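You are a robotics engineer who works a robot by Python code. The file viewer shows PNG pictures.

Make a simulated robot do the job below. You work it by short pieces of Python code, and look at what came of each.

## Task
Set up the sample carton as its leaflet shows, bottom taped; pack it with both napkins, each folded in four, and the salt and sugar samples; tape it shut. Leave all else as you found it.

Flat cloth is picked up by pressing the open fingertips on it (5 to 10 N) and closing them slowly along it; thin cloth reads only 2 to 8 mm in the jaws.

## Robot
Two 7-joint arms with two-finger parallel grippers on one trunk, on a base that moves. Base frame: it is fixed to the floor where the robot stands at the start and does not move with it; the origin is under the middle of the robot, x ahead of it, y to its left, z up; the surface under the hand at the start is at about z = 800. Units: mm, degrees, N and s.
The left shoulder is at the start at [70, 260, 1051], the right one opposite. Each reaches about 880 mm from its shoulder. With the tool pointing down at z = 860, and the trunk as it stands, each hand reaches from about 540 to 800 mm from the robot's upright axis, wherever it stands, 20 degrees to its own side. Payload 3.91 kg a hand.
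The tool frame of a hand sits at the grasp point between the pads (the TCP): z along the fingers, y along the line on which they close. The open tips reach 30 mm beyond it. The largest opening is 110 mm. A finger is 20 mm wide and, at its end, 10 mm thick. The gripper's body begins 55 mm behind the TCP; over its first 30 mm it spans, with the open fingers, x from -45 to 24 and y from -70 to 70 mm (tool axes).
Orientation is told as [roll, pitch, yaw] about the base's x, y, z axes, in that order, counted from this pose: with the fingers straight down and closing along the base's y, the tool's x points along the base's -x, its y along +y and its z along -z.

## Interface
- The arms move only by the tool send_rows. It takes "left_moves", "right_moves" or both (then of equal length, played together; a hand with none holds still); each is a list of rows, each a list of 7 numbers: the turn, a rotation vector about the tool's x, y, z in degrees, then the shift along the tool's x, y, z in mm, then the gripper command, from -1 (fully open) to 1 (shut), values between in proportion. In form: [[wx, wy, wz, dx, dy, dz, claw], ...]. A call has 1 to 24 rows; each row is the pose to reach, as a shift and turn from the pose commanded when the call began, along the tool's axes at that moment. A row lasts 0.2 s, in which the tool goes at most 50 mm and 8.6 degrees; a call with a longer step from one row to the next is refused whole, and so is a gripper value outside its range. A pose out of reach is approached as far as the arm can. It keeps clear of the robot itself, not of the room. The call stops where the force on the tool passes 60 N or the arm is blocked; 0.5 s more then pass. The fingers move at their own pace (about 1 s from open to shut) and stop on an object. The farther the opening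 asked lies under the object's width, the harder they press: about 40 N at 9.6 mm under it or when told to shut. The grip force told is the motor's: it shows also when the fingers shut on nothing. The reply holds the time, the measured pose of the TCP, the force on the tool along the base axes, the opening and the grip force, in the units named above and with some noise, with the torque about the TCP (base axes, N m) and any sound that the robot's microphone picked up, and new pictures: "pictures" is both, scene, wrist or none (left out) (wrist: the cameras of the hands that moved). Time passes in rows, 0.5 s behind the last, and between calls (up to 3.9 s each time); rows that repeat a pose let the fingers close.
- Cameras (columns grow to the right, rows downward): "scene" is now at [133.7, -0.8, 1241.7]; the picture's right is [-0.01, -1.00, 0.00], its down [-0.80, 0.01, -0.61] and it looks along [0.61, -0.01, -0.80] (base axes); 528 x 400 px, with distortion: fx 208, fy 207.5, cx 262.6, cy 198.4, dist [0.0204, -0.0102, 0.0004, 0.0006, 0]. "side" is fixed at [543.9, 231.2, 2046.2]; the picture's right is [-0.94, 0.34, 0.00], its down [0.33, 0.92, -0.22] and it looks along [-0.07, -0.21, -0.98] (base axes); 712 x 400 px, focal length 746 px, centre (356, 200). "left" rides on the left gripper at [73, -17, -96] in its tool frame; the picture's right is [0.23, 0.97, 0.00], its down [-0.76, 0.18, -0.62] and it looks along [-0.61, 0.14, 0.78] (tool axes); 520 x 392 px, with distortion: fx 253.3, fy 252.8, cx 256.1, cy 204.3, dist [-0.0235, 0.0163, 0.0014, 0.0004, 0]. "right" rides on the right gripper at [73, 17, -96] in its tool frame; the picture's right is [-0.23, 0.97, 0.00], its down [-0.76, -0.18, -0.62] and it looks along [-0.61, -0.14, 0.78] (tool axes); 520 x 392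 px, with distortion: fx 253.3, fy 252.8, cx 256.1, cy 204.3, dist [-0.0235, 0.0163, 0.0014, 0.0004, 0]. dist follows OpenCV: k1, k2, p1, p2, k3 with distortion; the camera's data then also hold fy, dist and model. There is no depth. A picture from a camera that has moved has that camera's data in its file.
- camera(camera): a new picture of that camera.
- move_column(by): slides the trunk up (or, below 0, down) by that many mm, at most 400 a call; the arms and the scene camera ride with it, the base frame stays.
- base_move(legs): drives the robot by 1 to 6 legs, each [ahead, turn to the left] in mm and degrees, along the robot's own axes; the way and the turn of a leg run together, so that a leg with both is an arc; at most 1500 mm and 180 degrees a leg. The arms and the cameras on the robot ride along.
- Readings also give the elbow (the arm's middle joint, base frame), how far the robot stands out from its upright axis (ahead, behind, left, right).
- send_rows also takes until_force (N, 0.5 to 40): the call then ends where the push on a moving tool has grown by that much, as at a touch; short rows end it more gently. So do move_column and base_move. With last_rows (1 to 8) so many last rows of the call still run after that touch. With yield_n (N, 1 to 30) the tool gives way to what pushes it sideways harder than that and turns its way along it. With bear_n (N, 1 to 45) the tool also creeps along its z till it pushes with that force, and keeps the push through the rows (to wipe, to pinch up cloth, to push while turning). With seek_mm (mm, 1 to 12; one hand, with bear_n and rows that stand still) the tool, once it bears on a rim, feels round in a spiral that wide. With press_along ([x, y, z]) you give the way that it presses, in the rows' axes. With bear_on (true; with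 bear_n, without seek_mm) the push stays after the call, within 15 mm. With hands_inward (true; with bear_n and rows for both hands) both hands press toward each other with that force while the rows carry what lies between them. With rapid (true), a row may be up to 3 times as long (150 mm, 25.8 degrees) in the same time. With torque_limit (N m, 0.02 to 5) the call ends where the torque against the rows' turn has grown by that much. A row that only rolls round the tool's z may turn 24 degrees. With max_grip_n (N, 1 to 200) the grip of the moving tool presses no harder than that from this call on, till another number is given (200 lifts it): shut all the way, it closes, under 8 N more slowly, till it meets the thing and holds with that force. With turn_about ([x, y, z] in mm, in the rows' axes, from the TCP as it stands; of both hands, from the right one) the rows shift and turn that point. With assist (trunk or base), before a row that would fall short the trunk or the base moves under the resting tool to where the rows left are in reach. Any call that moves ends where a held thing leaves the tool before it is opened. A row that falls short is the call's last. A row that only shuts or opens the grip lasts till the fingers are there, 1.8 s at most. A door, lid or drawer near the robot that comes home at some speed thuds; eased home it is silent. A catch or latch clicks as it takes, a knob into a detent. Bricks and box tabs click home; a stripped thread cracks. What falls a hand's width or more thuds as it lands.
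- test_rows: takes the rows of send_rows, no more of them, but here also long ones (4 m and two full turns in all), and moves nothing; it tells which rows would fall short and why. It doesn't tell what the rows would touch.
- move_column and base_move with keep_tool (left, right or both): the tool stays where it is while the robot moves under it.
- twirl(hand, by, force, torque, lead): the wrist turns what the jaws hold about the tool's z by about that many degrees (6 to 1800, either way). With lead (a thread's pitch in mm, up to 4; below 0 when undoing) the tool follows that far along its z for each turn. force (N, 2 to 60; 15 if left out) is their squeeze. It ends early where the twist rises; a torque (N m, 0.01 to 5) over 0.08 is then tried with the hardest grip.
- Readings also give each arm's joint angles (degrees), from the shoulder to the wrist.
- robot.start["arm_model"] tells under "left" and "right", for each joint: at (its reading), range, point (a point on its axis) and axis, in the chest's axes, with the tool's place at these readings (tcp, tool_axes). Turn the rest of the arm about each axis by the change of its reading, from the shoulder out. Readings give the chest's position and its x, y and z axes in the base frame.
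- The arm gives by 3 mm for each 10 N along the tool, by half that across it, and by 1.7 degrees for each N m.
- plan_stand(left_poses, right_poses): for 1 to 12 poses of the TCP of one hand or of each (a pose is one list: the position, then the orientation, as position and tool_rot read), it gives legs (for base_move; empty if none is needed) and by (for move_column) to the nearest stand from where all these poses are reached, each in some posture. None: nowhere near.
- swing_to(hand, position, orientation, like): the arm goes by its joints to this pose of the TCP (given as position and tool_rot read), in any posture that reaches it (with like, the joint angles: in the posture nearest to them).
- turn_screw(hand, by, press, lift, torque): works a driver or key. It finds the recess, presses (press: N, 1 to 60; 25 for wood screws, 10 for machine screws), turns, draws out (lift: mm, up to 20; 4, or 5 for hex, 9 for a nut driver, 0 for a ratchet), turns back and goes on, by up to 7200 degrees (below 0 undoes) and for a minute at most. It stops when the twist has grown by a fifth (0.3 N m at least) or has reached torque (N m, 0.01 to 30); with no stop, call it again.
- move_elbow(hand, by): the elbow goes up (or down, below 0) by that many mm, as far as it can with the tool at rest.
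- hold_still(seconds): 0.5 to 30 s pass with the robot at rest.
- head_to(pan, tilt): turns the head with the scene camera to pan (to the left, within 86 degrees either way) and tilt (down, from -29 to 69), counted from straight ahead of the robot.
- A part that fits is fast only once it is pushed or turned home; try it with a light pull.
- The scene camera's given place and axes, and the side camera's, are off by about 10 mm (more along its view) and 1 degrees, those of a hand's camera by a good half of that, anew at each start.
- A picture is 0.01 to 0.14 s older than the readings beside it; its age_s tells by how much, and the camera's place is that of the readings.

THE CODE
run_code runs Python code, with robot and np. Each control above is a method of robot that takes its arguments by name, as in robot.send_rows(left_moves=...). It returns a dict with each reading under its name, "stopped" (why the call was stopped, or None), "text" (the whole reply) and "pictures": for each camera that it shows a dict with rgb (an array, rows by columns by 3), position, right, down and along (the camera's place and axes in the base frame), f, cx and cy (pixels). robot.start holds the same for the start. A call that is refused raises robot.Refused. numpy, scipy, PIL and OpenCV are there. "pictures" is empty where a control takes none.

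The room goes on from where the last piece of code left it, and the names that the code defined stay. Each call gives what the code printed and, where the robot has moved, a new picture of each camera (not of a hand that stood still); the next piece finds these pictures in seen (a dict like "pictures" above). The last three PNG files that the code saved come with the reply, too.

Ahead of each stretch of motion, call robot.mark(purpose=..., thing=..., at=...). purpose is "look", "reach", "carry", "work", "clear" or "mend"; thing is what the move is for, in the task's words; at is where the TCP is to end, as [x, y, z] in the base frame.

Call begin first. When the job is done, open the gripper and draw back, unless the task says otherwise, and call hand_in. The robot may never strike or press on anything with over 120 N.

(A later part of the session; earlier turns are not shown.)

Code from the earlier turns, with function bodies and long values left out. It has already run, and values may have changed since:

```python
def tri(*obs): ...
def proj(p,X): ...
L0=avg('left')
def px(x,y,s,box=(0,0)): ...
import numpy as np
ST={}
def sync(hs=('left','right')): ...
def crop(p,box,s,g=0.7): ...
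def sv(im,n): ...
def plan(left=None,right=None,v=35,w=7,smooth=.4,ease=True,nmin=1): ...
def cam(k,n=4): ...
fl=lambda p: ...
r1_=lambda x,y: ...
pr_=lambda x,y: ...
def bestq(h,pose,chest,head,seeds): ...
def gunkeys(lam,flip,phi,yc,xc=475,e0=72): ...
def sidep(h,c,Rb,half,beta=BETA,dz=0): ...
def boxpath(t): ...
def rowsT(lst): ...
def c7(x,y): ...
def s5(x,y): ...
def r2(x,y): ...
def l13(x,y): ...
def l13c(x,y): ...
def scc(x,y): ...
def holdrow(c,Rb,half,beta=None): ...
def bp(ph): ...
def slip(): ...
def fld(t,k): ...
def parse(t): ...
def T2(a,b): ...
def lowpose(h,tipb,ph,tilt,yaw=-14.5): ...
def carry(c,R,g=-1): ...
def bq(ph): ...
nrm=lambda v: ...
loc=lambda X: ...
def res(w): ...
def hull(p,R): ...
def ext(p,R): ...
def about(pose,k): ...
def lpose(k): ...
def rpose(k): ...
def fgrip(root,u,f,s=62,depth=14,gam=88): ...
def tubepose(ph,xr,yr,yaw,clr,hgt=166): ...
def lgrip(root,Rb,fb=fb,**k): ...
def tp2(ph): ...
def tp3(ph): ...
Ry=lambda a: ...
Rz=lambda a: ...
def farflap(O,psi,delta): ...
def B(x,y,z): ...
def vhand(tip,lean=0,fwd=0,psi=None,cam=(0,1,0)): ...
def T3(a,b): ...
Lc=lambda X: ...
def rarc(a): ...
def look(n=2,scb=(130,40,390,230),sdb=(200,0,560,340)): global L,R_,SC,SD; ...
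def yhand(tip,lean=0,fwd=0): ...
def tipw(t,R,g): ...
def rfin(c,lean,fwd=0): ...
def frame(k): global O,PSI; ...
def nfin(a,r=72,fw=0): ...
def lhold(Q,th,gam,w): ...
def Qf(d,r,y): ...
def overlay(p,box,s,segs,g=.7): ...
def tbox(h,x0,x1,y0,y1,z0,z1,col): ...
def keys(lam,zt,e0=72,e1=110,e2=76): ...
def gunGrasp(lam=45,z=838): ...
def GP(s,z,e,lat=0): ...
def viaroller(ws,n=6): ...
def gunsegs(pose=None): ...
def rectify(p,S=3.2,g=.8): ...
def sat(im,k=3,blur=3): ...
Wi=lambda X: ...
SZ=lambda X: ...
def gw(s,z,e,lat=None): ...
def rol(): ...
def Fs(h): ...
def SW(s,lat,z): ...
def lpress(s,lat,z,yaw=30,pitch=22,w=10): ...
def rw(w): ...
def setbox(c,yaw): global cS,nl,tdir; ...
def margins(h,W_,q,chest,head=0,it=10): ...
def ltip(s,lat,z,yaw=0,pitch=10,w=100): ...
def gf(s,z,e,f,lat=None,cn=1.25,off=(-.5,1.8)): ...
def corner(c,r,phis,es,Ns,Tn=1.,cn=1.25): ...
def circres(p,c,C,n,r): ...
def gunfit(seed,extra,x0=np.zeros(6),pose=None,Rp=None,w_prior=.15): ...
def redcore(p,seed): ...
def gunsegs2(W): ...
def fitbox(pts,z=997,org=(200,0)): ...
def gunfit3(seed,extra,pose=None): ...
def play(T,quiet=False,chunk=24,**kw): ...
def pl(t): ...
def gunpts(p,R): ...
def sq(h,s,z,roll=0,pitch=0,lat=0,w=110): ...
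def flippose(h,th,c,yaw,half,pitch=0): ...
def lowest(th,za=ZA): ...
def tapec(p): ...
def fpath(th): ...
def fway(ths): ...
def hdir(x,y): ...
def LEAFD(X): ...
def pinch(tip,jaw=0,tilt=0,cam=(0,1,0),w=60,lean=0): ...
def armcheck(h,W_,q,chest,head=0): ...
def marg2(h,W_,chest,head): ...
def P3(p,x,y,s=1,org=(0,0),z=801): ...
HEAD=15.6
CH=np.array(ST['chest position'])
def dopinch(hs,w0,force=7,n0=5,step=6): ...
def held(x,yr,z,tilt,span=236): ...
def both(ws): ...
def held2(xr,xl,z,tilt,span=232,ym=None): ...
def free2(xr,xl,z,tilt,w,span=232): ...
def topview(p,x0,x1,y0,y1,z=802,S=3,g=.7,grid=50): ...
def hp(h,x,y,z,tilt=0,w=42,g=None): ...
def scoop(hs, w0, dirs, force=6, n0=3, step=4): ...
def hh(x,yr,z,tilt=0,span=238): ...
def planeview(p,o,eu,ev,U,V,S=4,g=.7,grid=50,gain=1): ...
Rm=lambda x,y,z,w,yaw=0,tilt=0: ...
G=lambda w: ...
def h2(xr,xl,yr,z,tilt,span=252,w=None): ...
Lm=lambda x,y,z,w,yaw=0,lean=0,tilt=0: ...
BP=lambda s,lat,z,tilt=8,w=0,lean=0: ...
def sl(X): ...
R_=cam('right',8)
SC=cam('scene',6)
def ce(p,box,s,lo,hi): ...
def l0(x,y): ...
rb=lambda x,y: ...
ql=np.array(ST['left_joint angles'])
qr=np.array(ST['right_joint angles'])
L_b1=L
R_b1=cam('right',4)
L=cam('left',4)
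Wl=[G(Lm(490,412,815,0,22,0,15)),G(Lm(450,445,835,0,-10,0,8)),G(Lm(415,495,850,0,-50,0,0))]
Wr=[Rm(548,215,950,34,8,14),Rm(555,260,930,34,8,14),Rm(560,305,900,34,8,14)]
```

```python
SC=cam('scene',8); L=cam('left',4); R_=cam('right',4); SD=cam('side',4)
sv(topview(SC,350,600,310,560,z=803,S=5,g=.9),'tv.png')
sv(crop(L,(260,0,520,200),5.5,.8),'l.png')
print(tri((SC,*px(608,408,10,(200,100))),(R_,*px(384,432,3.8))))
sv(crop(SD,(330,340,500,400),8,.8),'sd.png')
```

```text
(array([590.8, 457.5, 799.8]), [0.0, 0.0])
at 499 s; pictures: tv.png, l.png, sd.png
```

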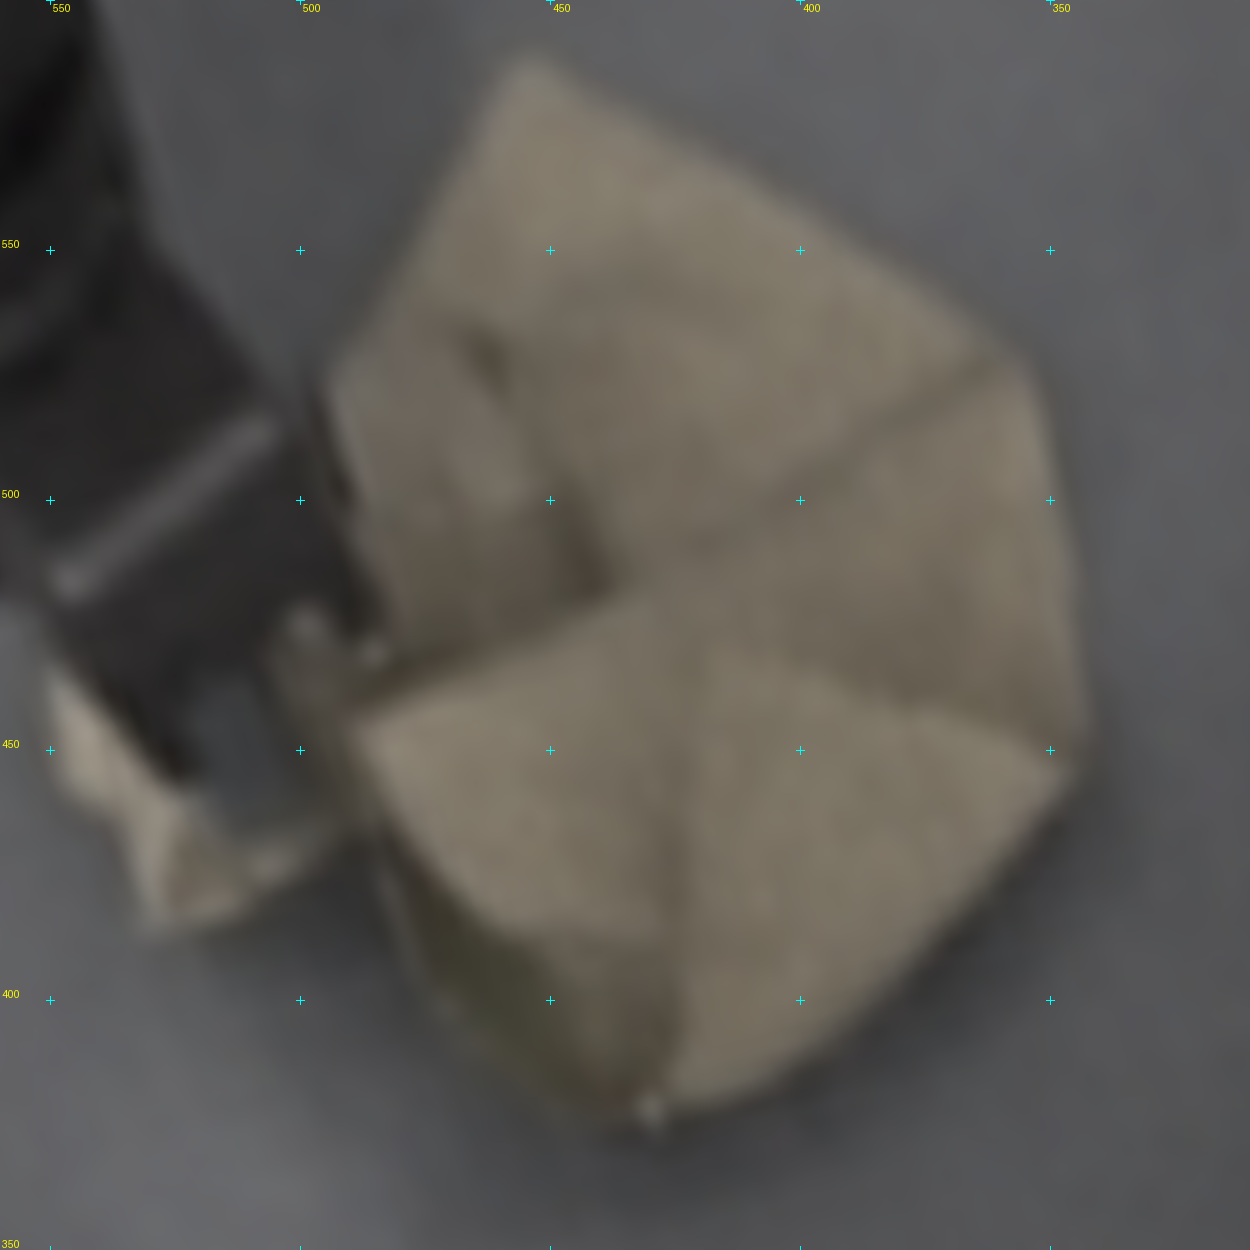

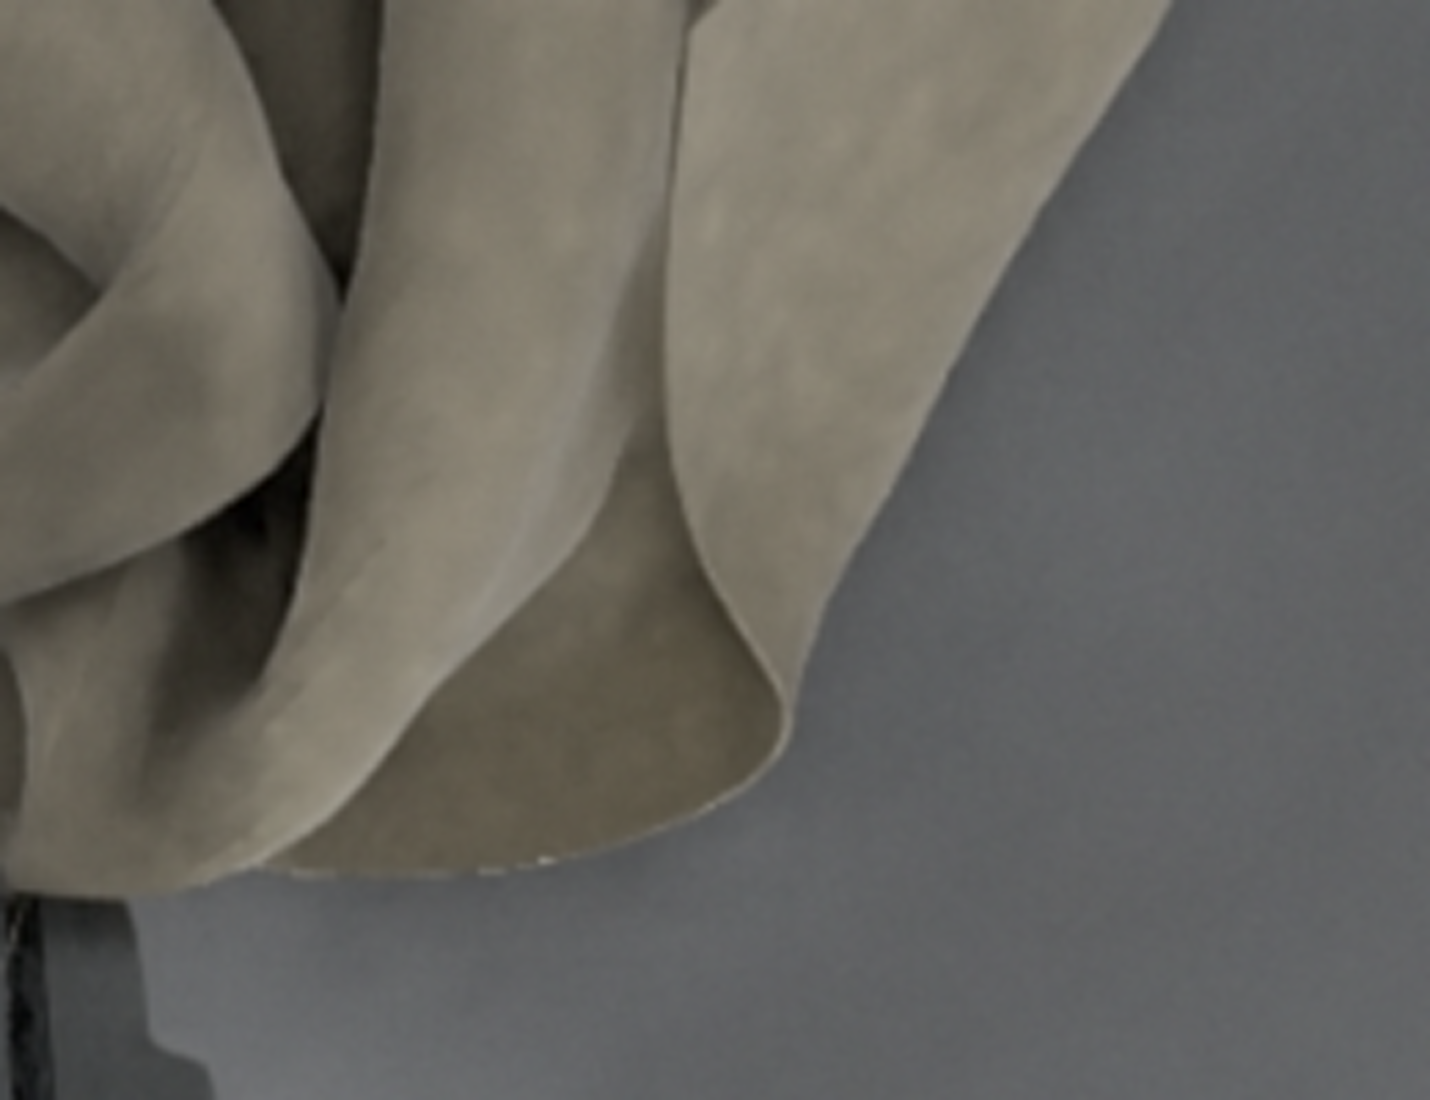

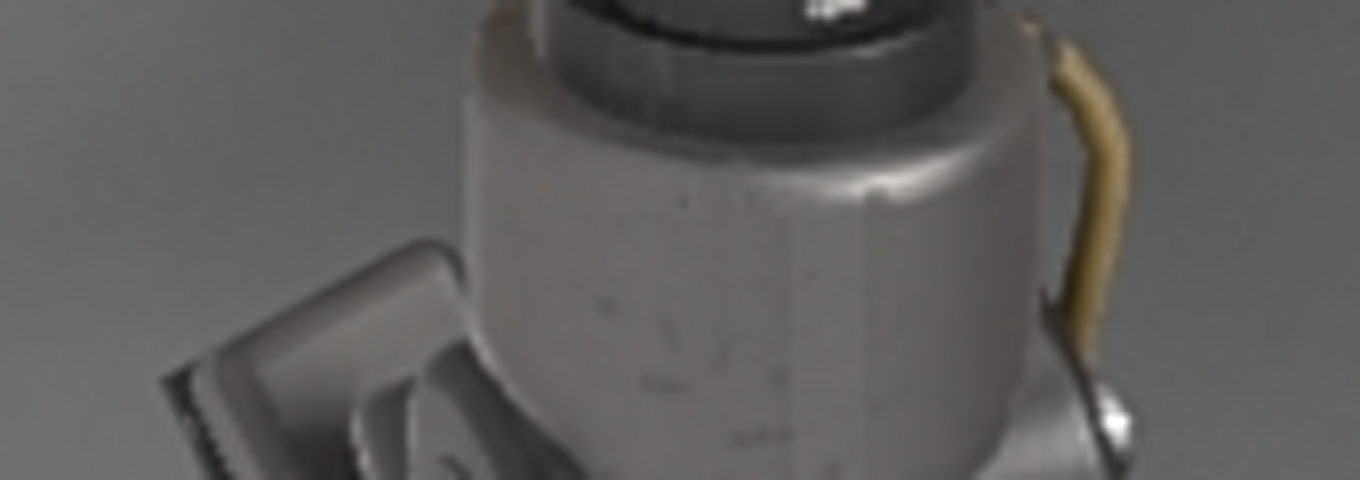

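```python
def tvpx(x,y,x1=600,y1=560,S=5,z=803): return tuple(proj(SC,[[x1-y/S,y1-x/S,z]])[0])
lp=lambda x,y:px(x,y,5.5,(260,0))
print('tip',tri((SC,*tvpx(695,645)),(L,*lp(690,33))))
print('mouth',tri((SC,*tvpx(655,1105)),(L,*lp(788,715))))
print('edge mid',tri((SC,*tvpx(700,950)),(L,*lp(672,450))))
print('floor edge',tri((SC,*tvpx(450,1020)),(L,*lp(500,872))))
print(L['position'])
sv(ce(SC,(235,145,290,195),24,35,99.5),'sc.png')
```

```text
tip (array([444.4, 411.8, 843.7]), [1.1, 1.1])
mouth (array([370.6, 420.2, 822. ]), [5.0, 5.0])
edge mid (array([403.8, 416.1, 814.9]), [1.6, 1.6])
floor edge (array([379.8, 455.8, 833.6]), [5.7, 5.7])
[477.5 453.4 971.6]
at 499 s; pictures: sc.png
```

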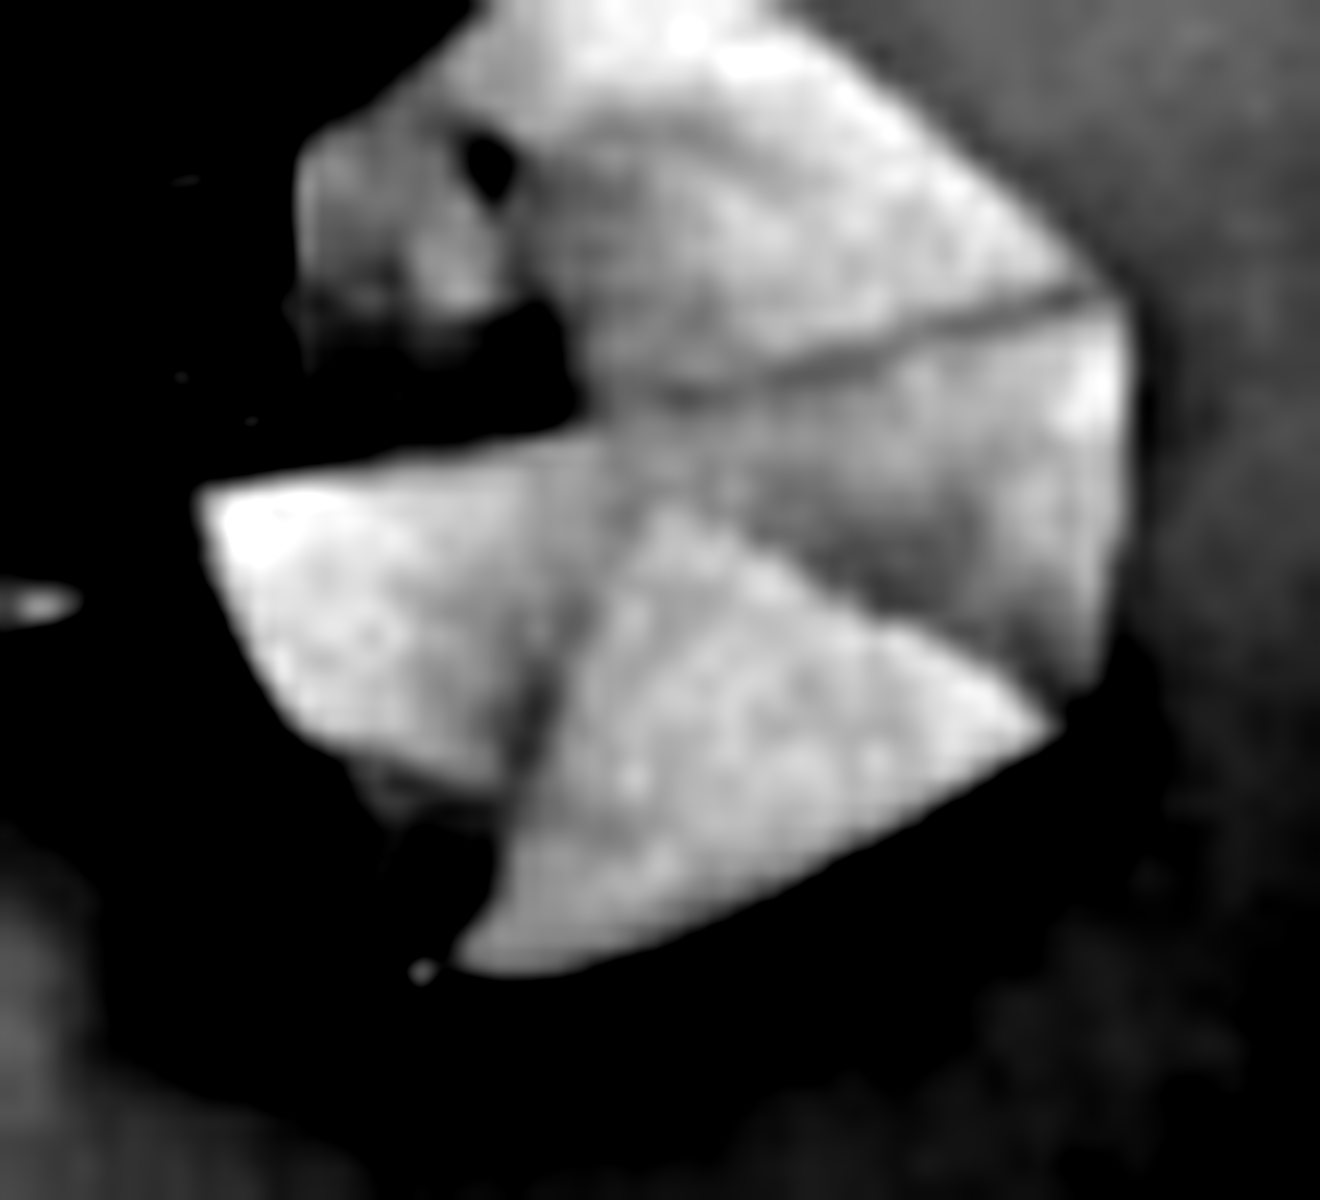

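```python
robot.mark(purpose='clear',thing='beige napkin',at=[480,580,960])
r=play({'left':[Lm(412,497,848,24,-50)]*3})
Wl=[Lm(410,510,890,32,-50),Lm(440,570,935,40,-42,0,8),Lm(490,590,935,42,-32,0,15)]
Wr=[Rm(540,310,905,45,14,12),Rm(470,345,905,65,32,5),Rm(426,385,893,76,44,0)]
ql=np.array(ST['left_joint angles']); qr=np.array(ST['right_joint angles'])
armcheck('left',Wl,ql,CH,HEAD); armcheck('right',Wr,qr,CH,HEAD)
robot.mark(purpose='reach',thing='beige napkin',at=[426,385,923])
r=play(plan(left=Wl,right=Wr,v=28,w=7))
SC=cam('scene',6); R_=cam('right',6); L=cam('left',4)
sv(crop(SC,(200,100,330,210),10,.8),'sc.png'); sv(crop(R_,(40,0,440,280),3.8,.9),'r.png'); sv(crop(L,(200,0,520,260),4,.7),'l.png')
```

```text
NOTE ['left_mean force: [0.66, 0.35, 0.19]', 'right_mean force: [0.23, 0.02, 0.28]', 'stops so far: 1, the hardest at 67 N']
stopped: None | clock 499.8
L [411.7, 497.6, 875.9] [0.1, 0.0, 130.1] F [0.5, 0.3, 0.2] M [-0.05, 0.05, 0.02] w 24.0 0.0 q [92, 5, -127, 83, -53, 7, -76]
  l [410. 510. 920.] err 0 marg 21 [93, 10, -117, 87, -63, 5, -79] el [ 268.  669. 1288.] leaf 356 xmax 410
  l [437. 573. 965.] err 0 marg 22 [96, 22, -113, 87, -62, 5, -81] el [ 233.  735. 1306.] leaf 428 xmax 431
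  l [483. 594. 964.] err 0 marg 24 [92, 24, -107, 79, -60, 3, -81] el [ 228.  744. 1282.] leaf 466 xmax 470
  r [534. 308. 934.] err 0 marg 21 [93, 11, -115, 81, -63, -5, -18] el [ 431.   85. 1286.] leaf 223 xmax 522
  r [468. 344. 935.] err 0 marg 21 [94, 6, -116, 85, -63, 2, -26] el [ 424.  117. 1294.] leaf 228 xmax 463
  r [426. 385. 923.] err 0 marg 20 [93, -2, -117, 81, -64, 7, -34] el [ 407.  170. 1287.] leaf 224 xmax 426
NOTE ['stops so far: 1, the hardest at 67 N']
stopped: None | clock 502.4
L [483.2, 595.3, 961.3] [-0.1, 14.9, 147.9] F [0.4, 0.2, 0.3] M [-0.02, 0.06, 0.01] w 41.0 0.1 q [97, 21, -122, 80, -48, 8, -75]
R [426.5, 384.7, 919.9] [0.1, -0.5, -135.8] F [0.4, 0.3, 0.4] M [-0.04, 0.05, 0.0] w 77.0 0.0 q [95, -5, -124, 80, -58, 11, -32]
at 502 s; pictures: scene, right, left, side, sc.png, r.png, l.png
```

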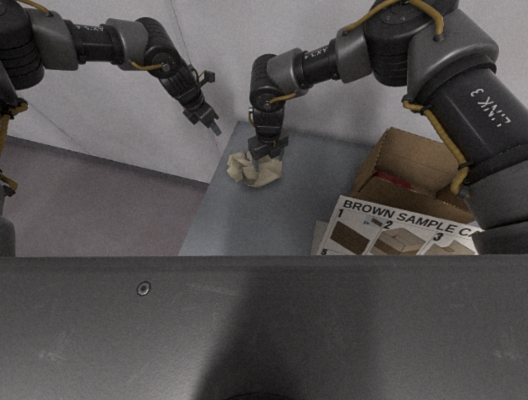

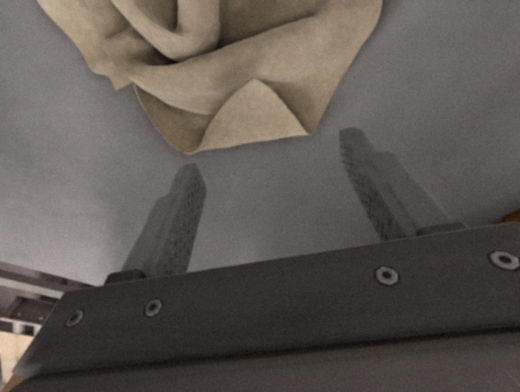

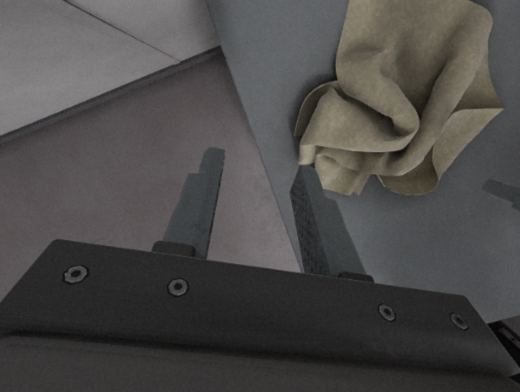

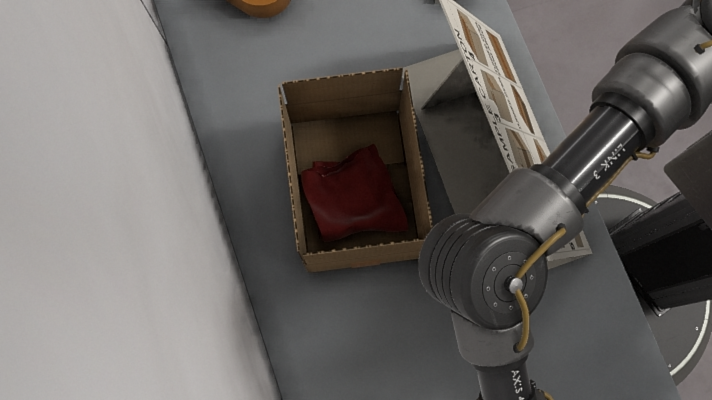

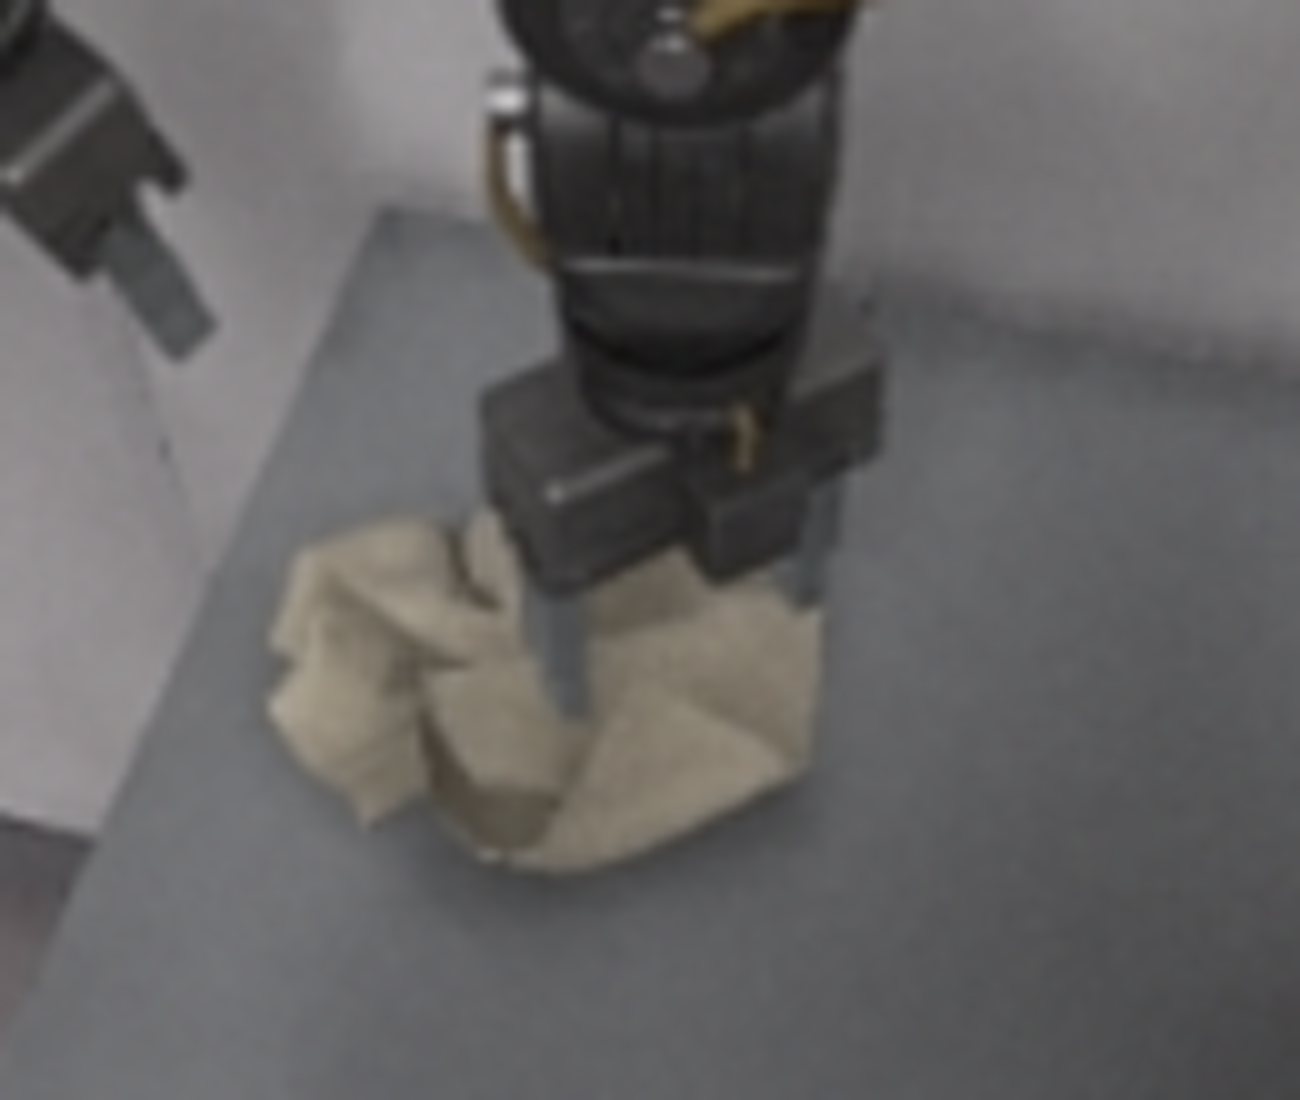

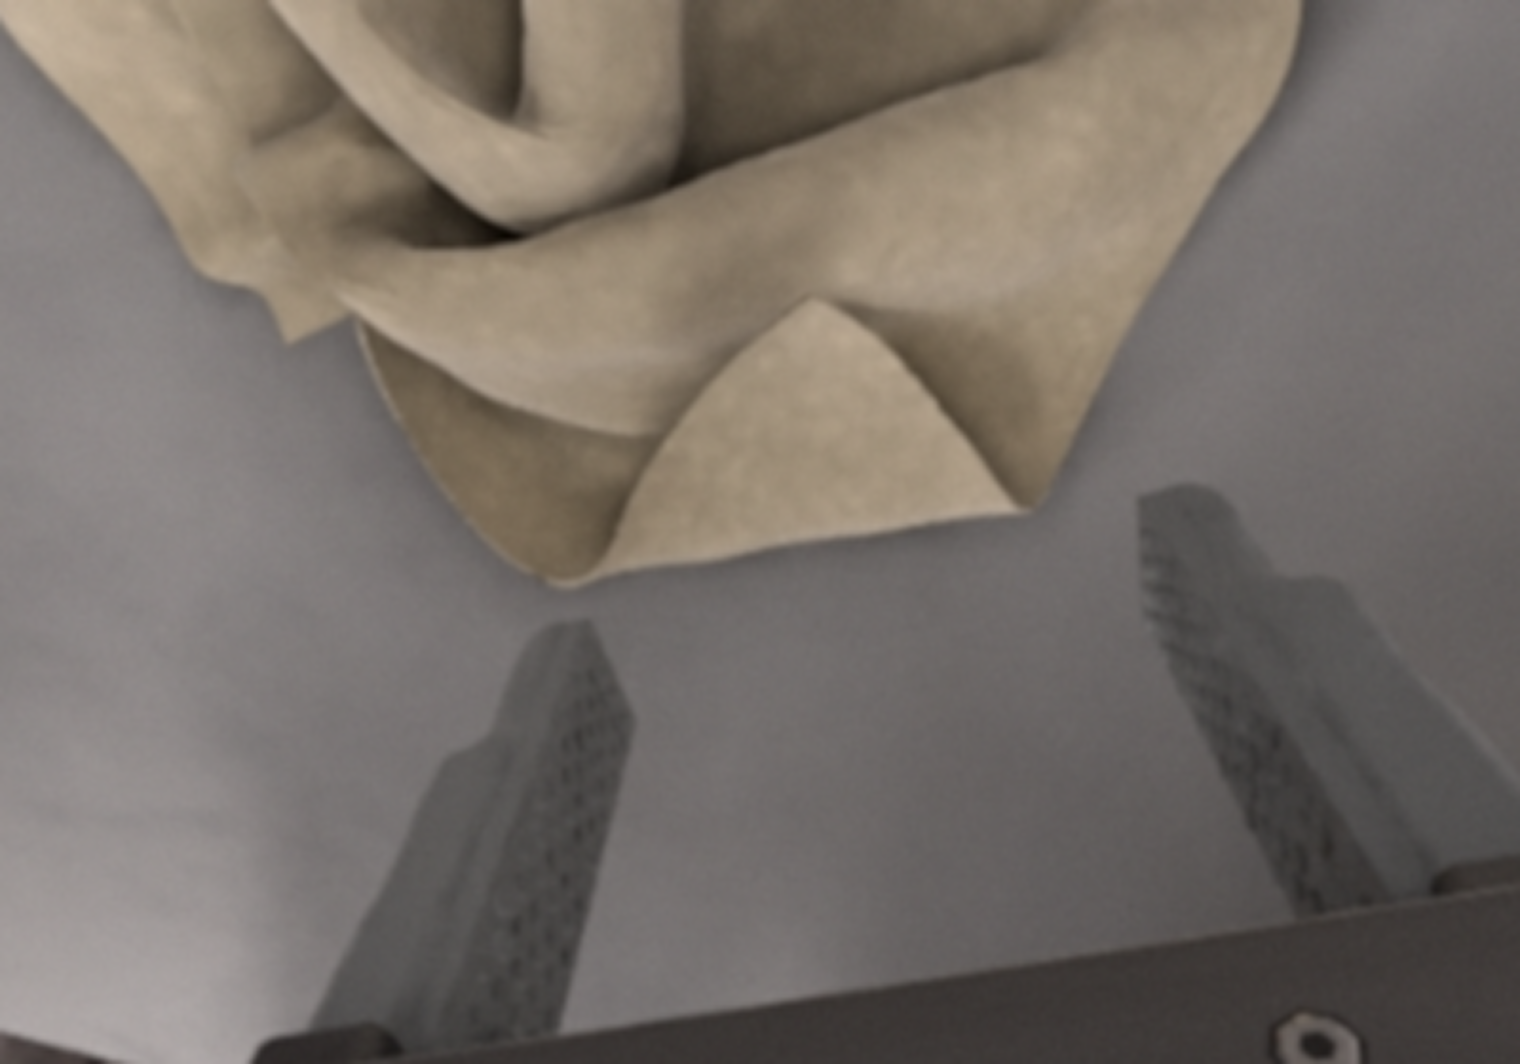

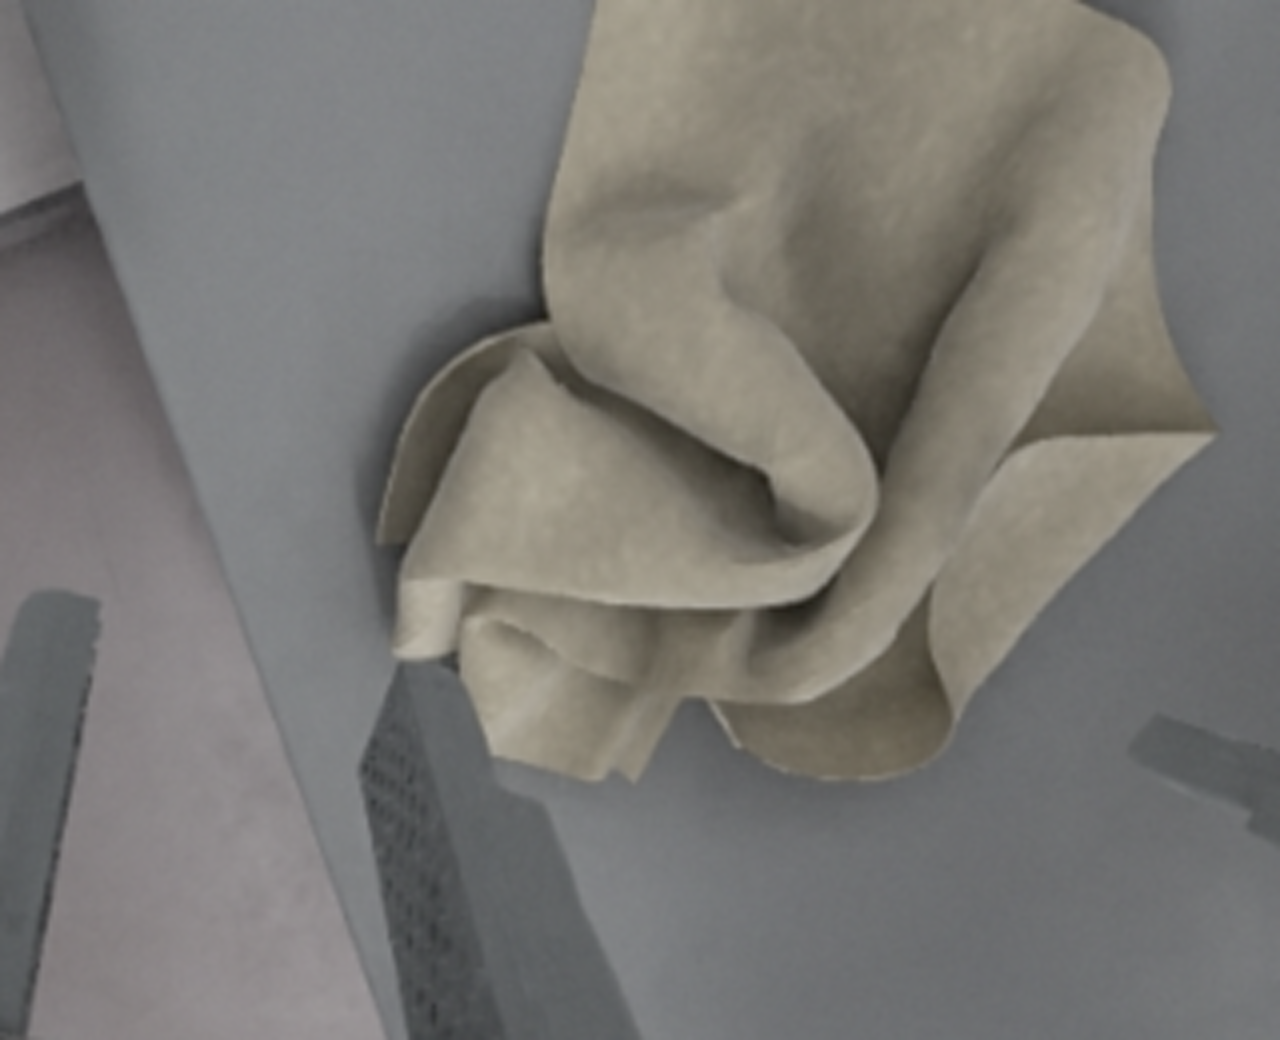

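```python
rp=lambda x,y:px(x,y,3.8,(40,0)); lp=lambda x,y:px(x,y,4,(200,0)); sp=lambda x,y:px(x,y,10,(200,100))
print('tip',tri((R_,*rp(813,297)),(SC,*sp(645,672))))
print('E',tri((R_,*rp(1032,511)),(L,*lp(1217,433))),tri((R_,*rp(1032,511)),(SC,*sp(800,768))))
print('mouth',tri((R_,*rp(590,578)),(L,*lp(953,720))))
print('C',tri((R_,*rp(289,345)),(L,*lp(634,780))))
def curve_tri(pa,A,pb,B):
    out=[]
    Bd=np.vstack([np.linspace(B[i],B[i+1],25) for i in range(len(B)-1)])
    for a in A:
        best=min(((tri((pa,*a),(pb,*b)),tuple(b)) for b in Bd),key=lambda t:t[0][1][0]); out.append(best[0])
    return out
for o in curve_tri(R_,[rp(740,352),rp(660,440),rp(615,540)],L,[lp(1000,470),lp(965,520),lp(935,590),lp(932,640),lp(950,710)]): print('edge BC',o)
for o in curve_tri(R_,[rp(870,335),rp(940,410),rp(1000,485)],L,[lp(1000,470),lp(1020,448),lp(1060,438),lp(1130,435),lp(1217,433)]): print('edge BA',o)
for o in curve_tri(R_,[rp(385,390),rp(430,470),rp(500,555)],L,[lp(708,700),lp(738,745),lp(790,772),lp(860,779),lp(925,767)]): print('floor edge',o)
for o in curve_tri(R_,[rp(520,238),rp(700,178),rp(900,100),rp(1040,62)],L,[lp(790,640),lp(860,540),lp(900,440),lp(940,330),lp(985,260)]): print('ridge far',o)
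sv(topview(R_,350,520,320,500,z=825,S=6,g=.9,grid=25),'tv.png')
```

```text
tip (array([448.8, 405.2, 834.4]), [1.9, 1.9])
E (array([432.1, 344. , 818.9]), [0.1, 0.1]) (array([432.6, 342.2, 818.5]), [1.8, 1.8])
mouth (array([381.6, 419.8, 831.7]), [3.3, 3.3])
C (array([379.5, 493.5, 798.8]), [1.3, 1.3])
edge BC (array([431.4, 412.9, 825.3]), [0.0, 0.0])
edge BC (array([408.1, 418.8, 823. ]), [0.1, 0.1])
edge BC (array([385.9, 418.5, 827.4]), [0.1, 0.1])
edge BA (array([444.3, 392.3, 817.3]), [0.0, 0.0])
edge BA (array([448.4, 383.7, 856.9]), [0.0, 0.0])
edge BA (array([404.2, 311.4, 708.6]), [0.0, 0.0])
floor edge (array([390. , 468.9, 821.3]), [0.1, 0.1])
floor edge (array([379.1, 456.7, 822.6]), [0.1, 0.1])
floor edge (array([380.7, 437.1, 842.2]), [0.7, 0.7])
ridge far (array([431.8, 453.2, 833.7]), [0.0, 0.0])
ridge far (array([453.4, 431.3, 827.9]), [0.1, 0.1])
ridge far (array([478.4, 407.4, 814.2]), [0.1, 0.1])
ridge far (array([492.4, 389.9, 807.8]), [2.5, 2.5])
at 502 s; pictures: tv.png
```

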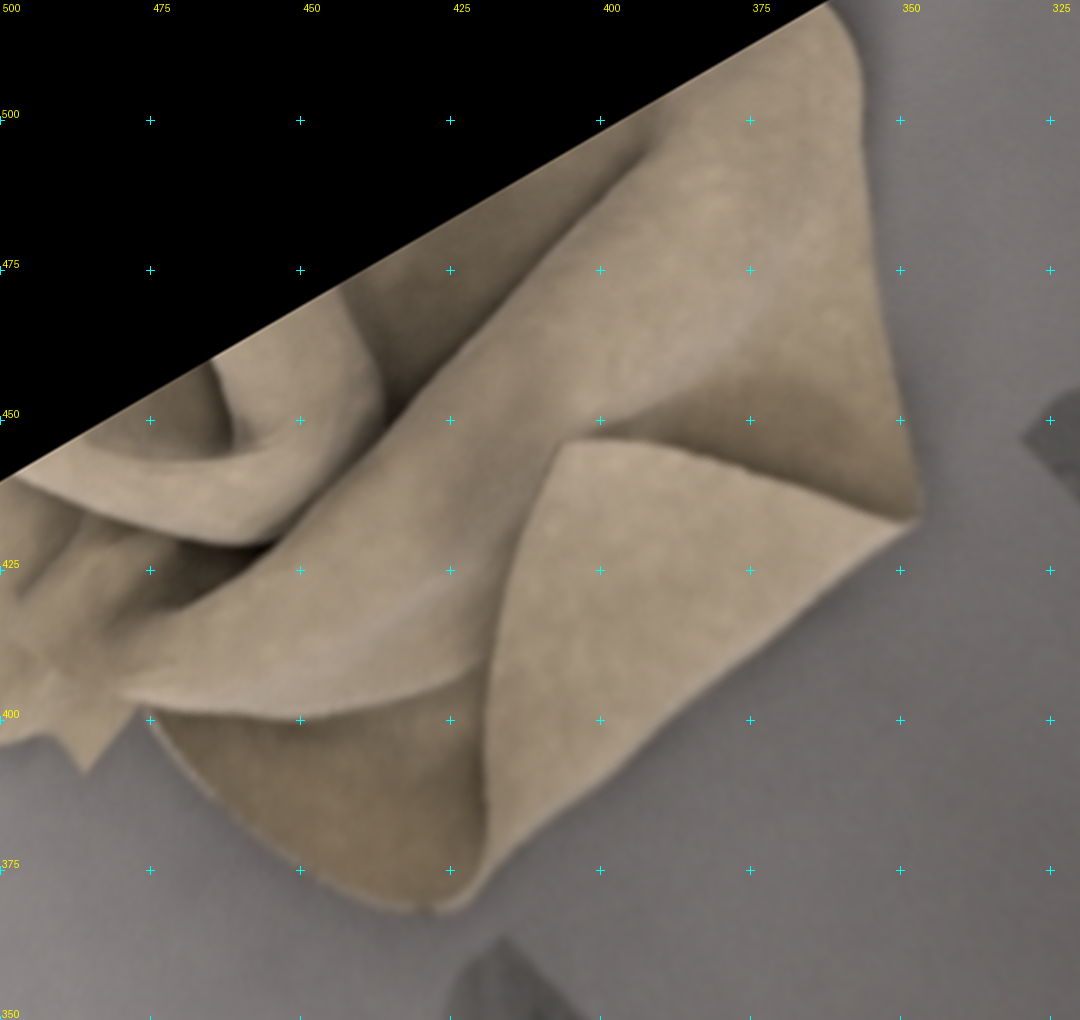

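```python
robot.mark(purpose='reach',thing='beige napkin',at=[423,387,845])
r=play(plan(right=[Rm(423,387,845,92,39),Rm(423,387,816,92,38)],v=20))
robot.mark(purpose='work',thing='beige napkin',at=[423,387,845])
r=play({'right':[Rm(423,387+.3*(-1)**k,816,w,38) for k,w in enumerate([80,68,56,44,32,20,10])]+[G(Rm(423,387,816,0,38))]*2})
R_=cam('right',4); L=cam('left',4)
sv(crop(R_,(40,0,440,280),3.8,.9),'r.png'); sv(crop(L,(260,0,520,260),4.5,.7),'l.png')
```

```text
NOTE ['stops so far: 1, the hardest at 67 N']
stopped: None | clock 504.1
R [423.0, 386.9, 843.2] [0.2, -0.4, -141.6] F [0.4, 0.2, 0.3] M [-0.02, 0.06, 0.0] w 91.8 0.0 q [86, -7, -126, 72, -55, 7, -31]
NOTE ['stops so far: 1, the hardest at 67 N']
stopped: None | clock 512.2
R [423.6, 386.7, 843.6] [0.0, 0.1, -141.6] F [0.2, 0.1, 0.3] M [-0.02, 0.02, 0.0] w 1.8 9.3 q [86, -7, -126, 72, -54, 6, -31]
at 512 s; pictures: scene, right, side, r.png, l.png
```

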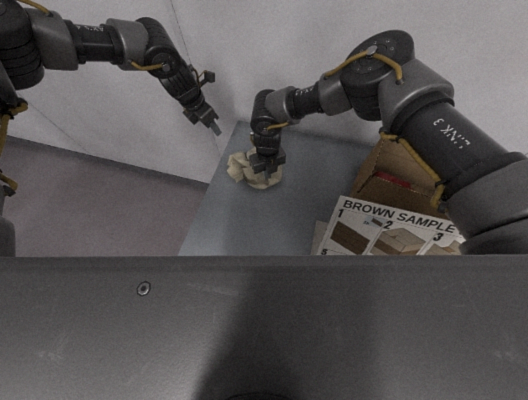

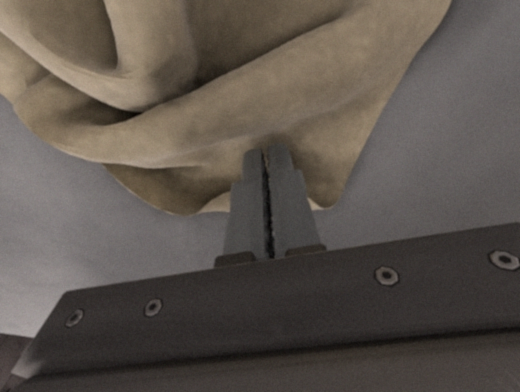

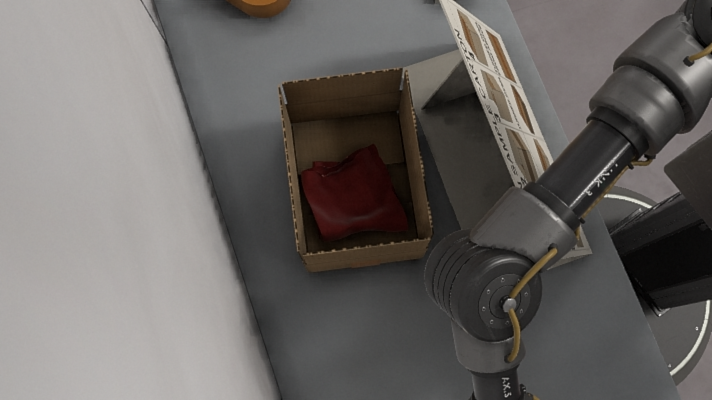

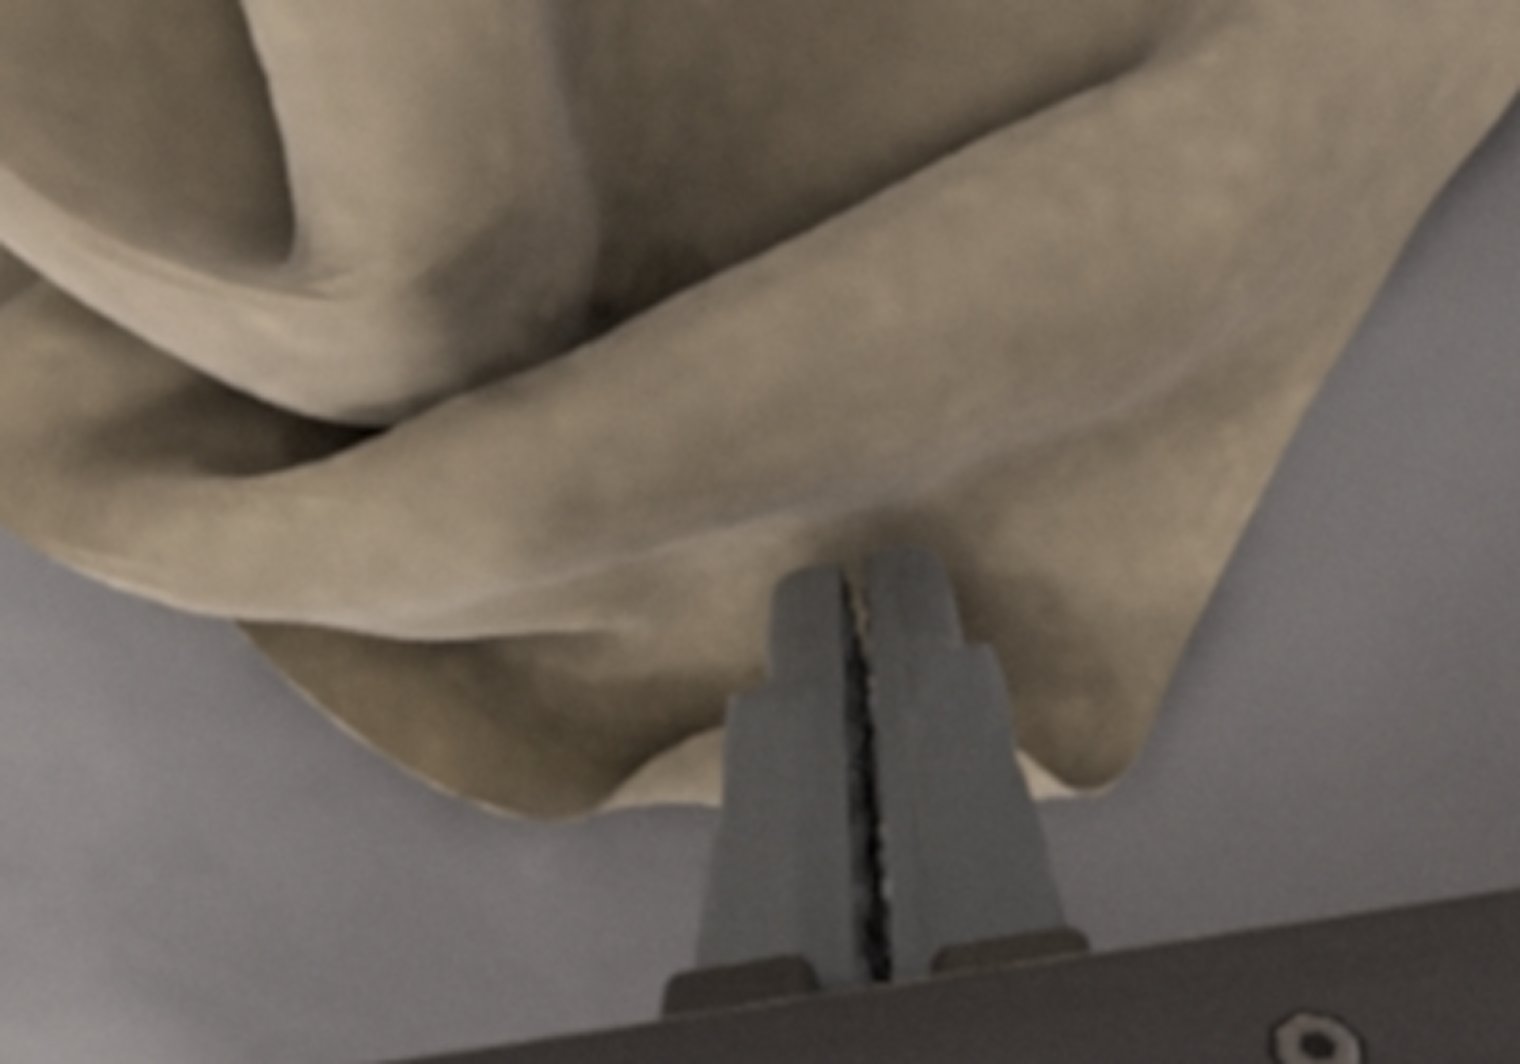

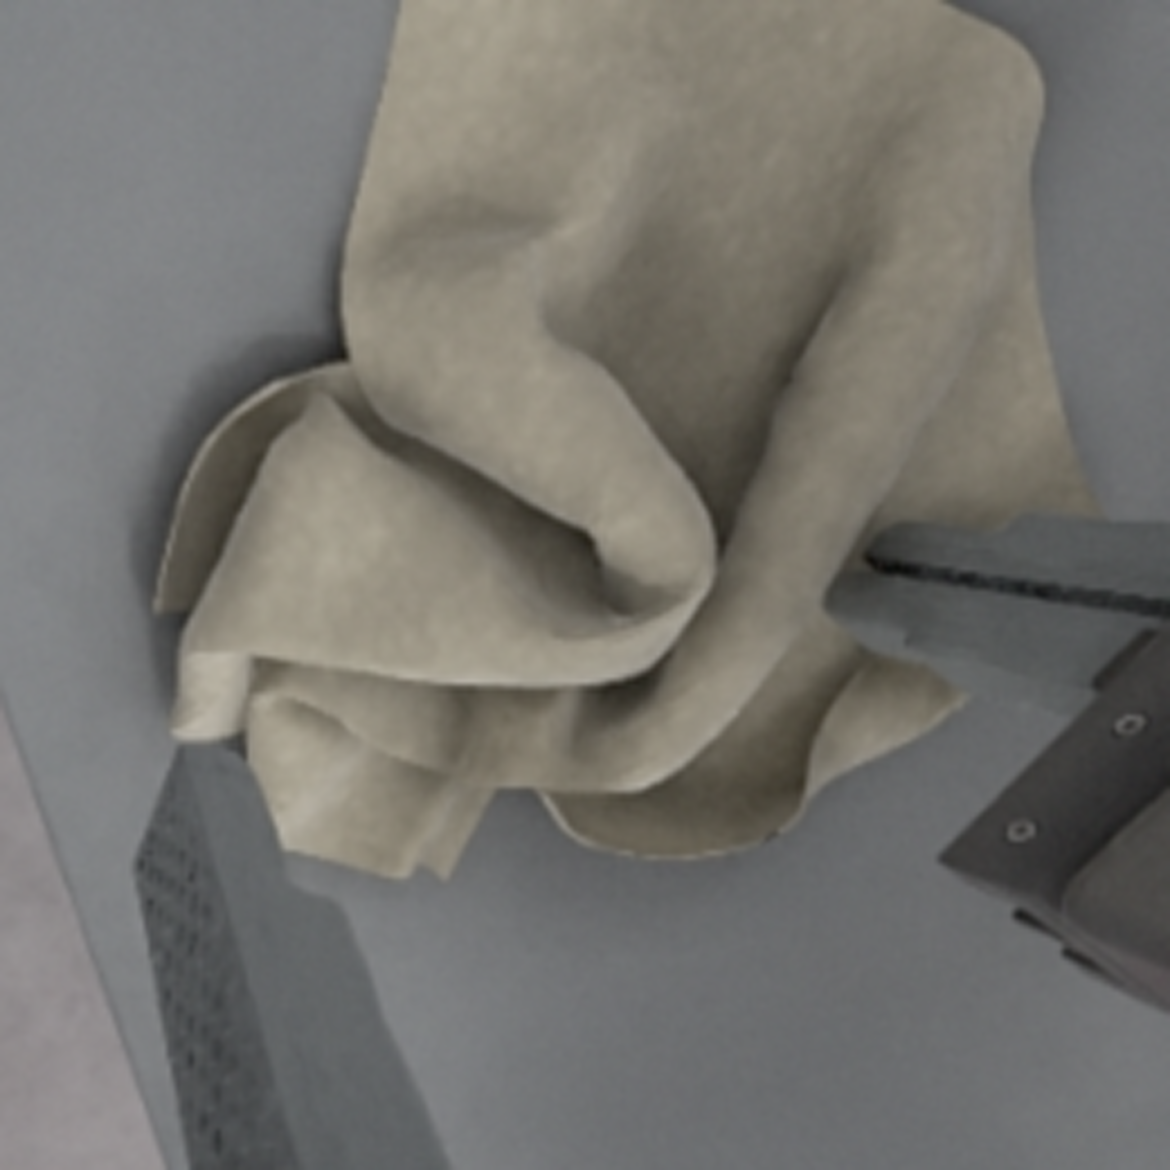

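```python
robot.mark(purpose='work',thing='beige napkin',at=[375,352,885])
W=[G(Rm(405,373,824,0,36)),G(Rm(378,351,826,0,30)),G(Rm(358,336,826,0,24)),Rm(362,342,850,30,14),Rm(375,352,862,46,5)]
r=play(plan(right=W,v=16))
SC=cam('scene',4); R_=cam('right',4); L=cam('left',4)
sv(topview(R_,320,470,300,470,z=803,S=6,g=.9,grid=25),'tv.png'); sv(crop(L,(260,0,520,260),4.5,.7),'l.png')
```

```text
NOTE ['stops so far: 1, the hardest at 67 N']
stopped: None | clock 514.6
R [375.8, 351.5, 889.2] [0.0, -0.2, -174.7] F [0.5, -0.1, -0.1] M [0.01, 0.06, -0.02] w 46.1 0.1 q [89, 1, -117, 94, -63, -2, 12]
at 515 s; pictures: scene, right, side, tv.png, l.png
```

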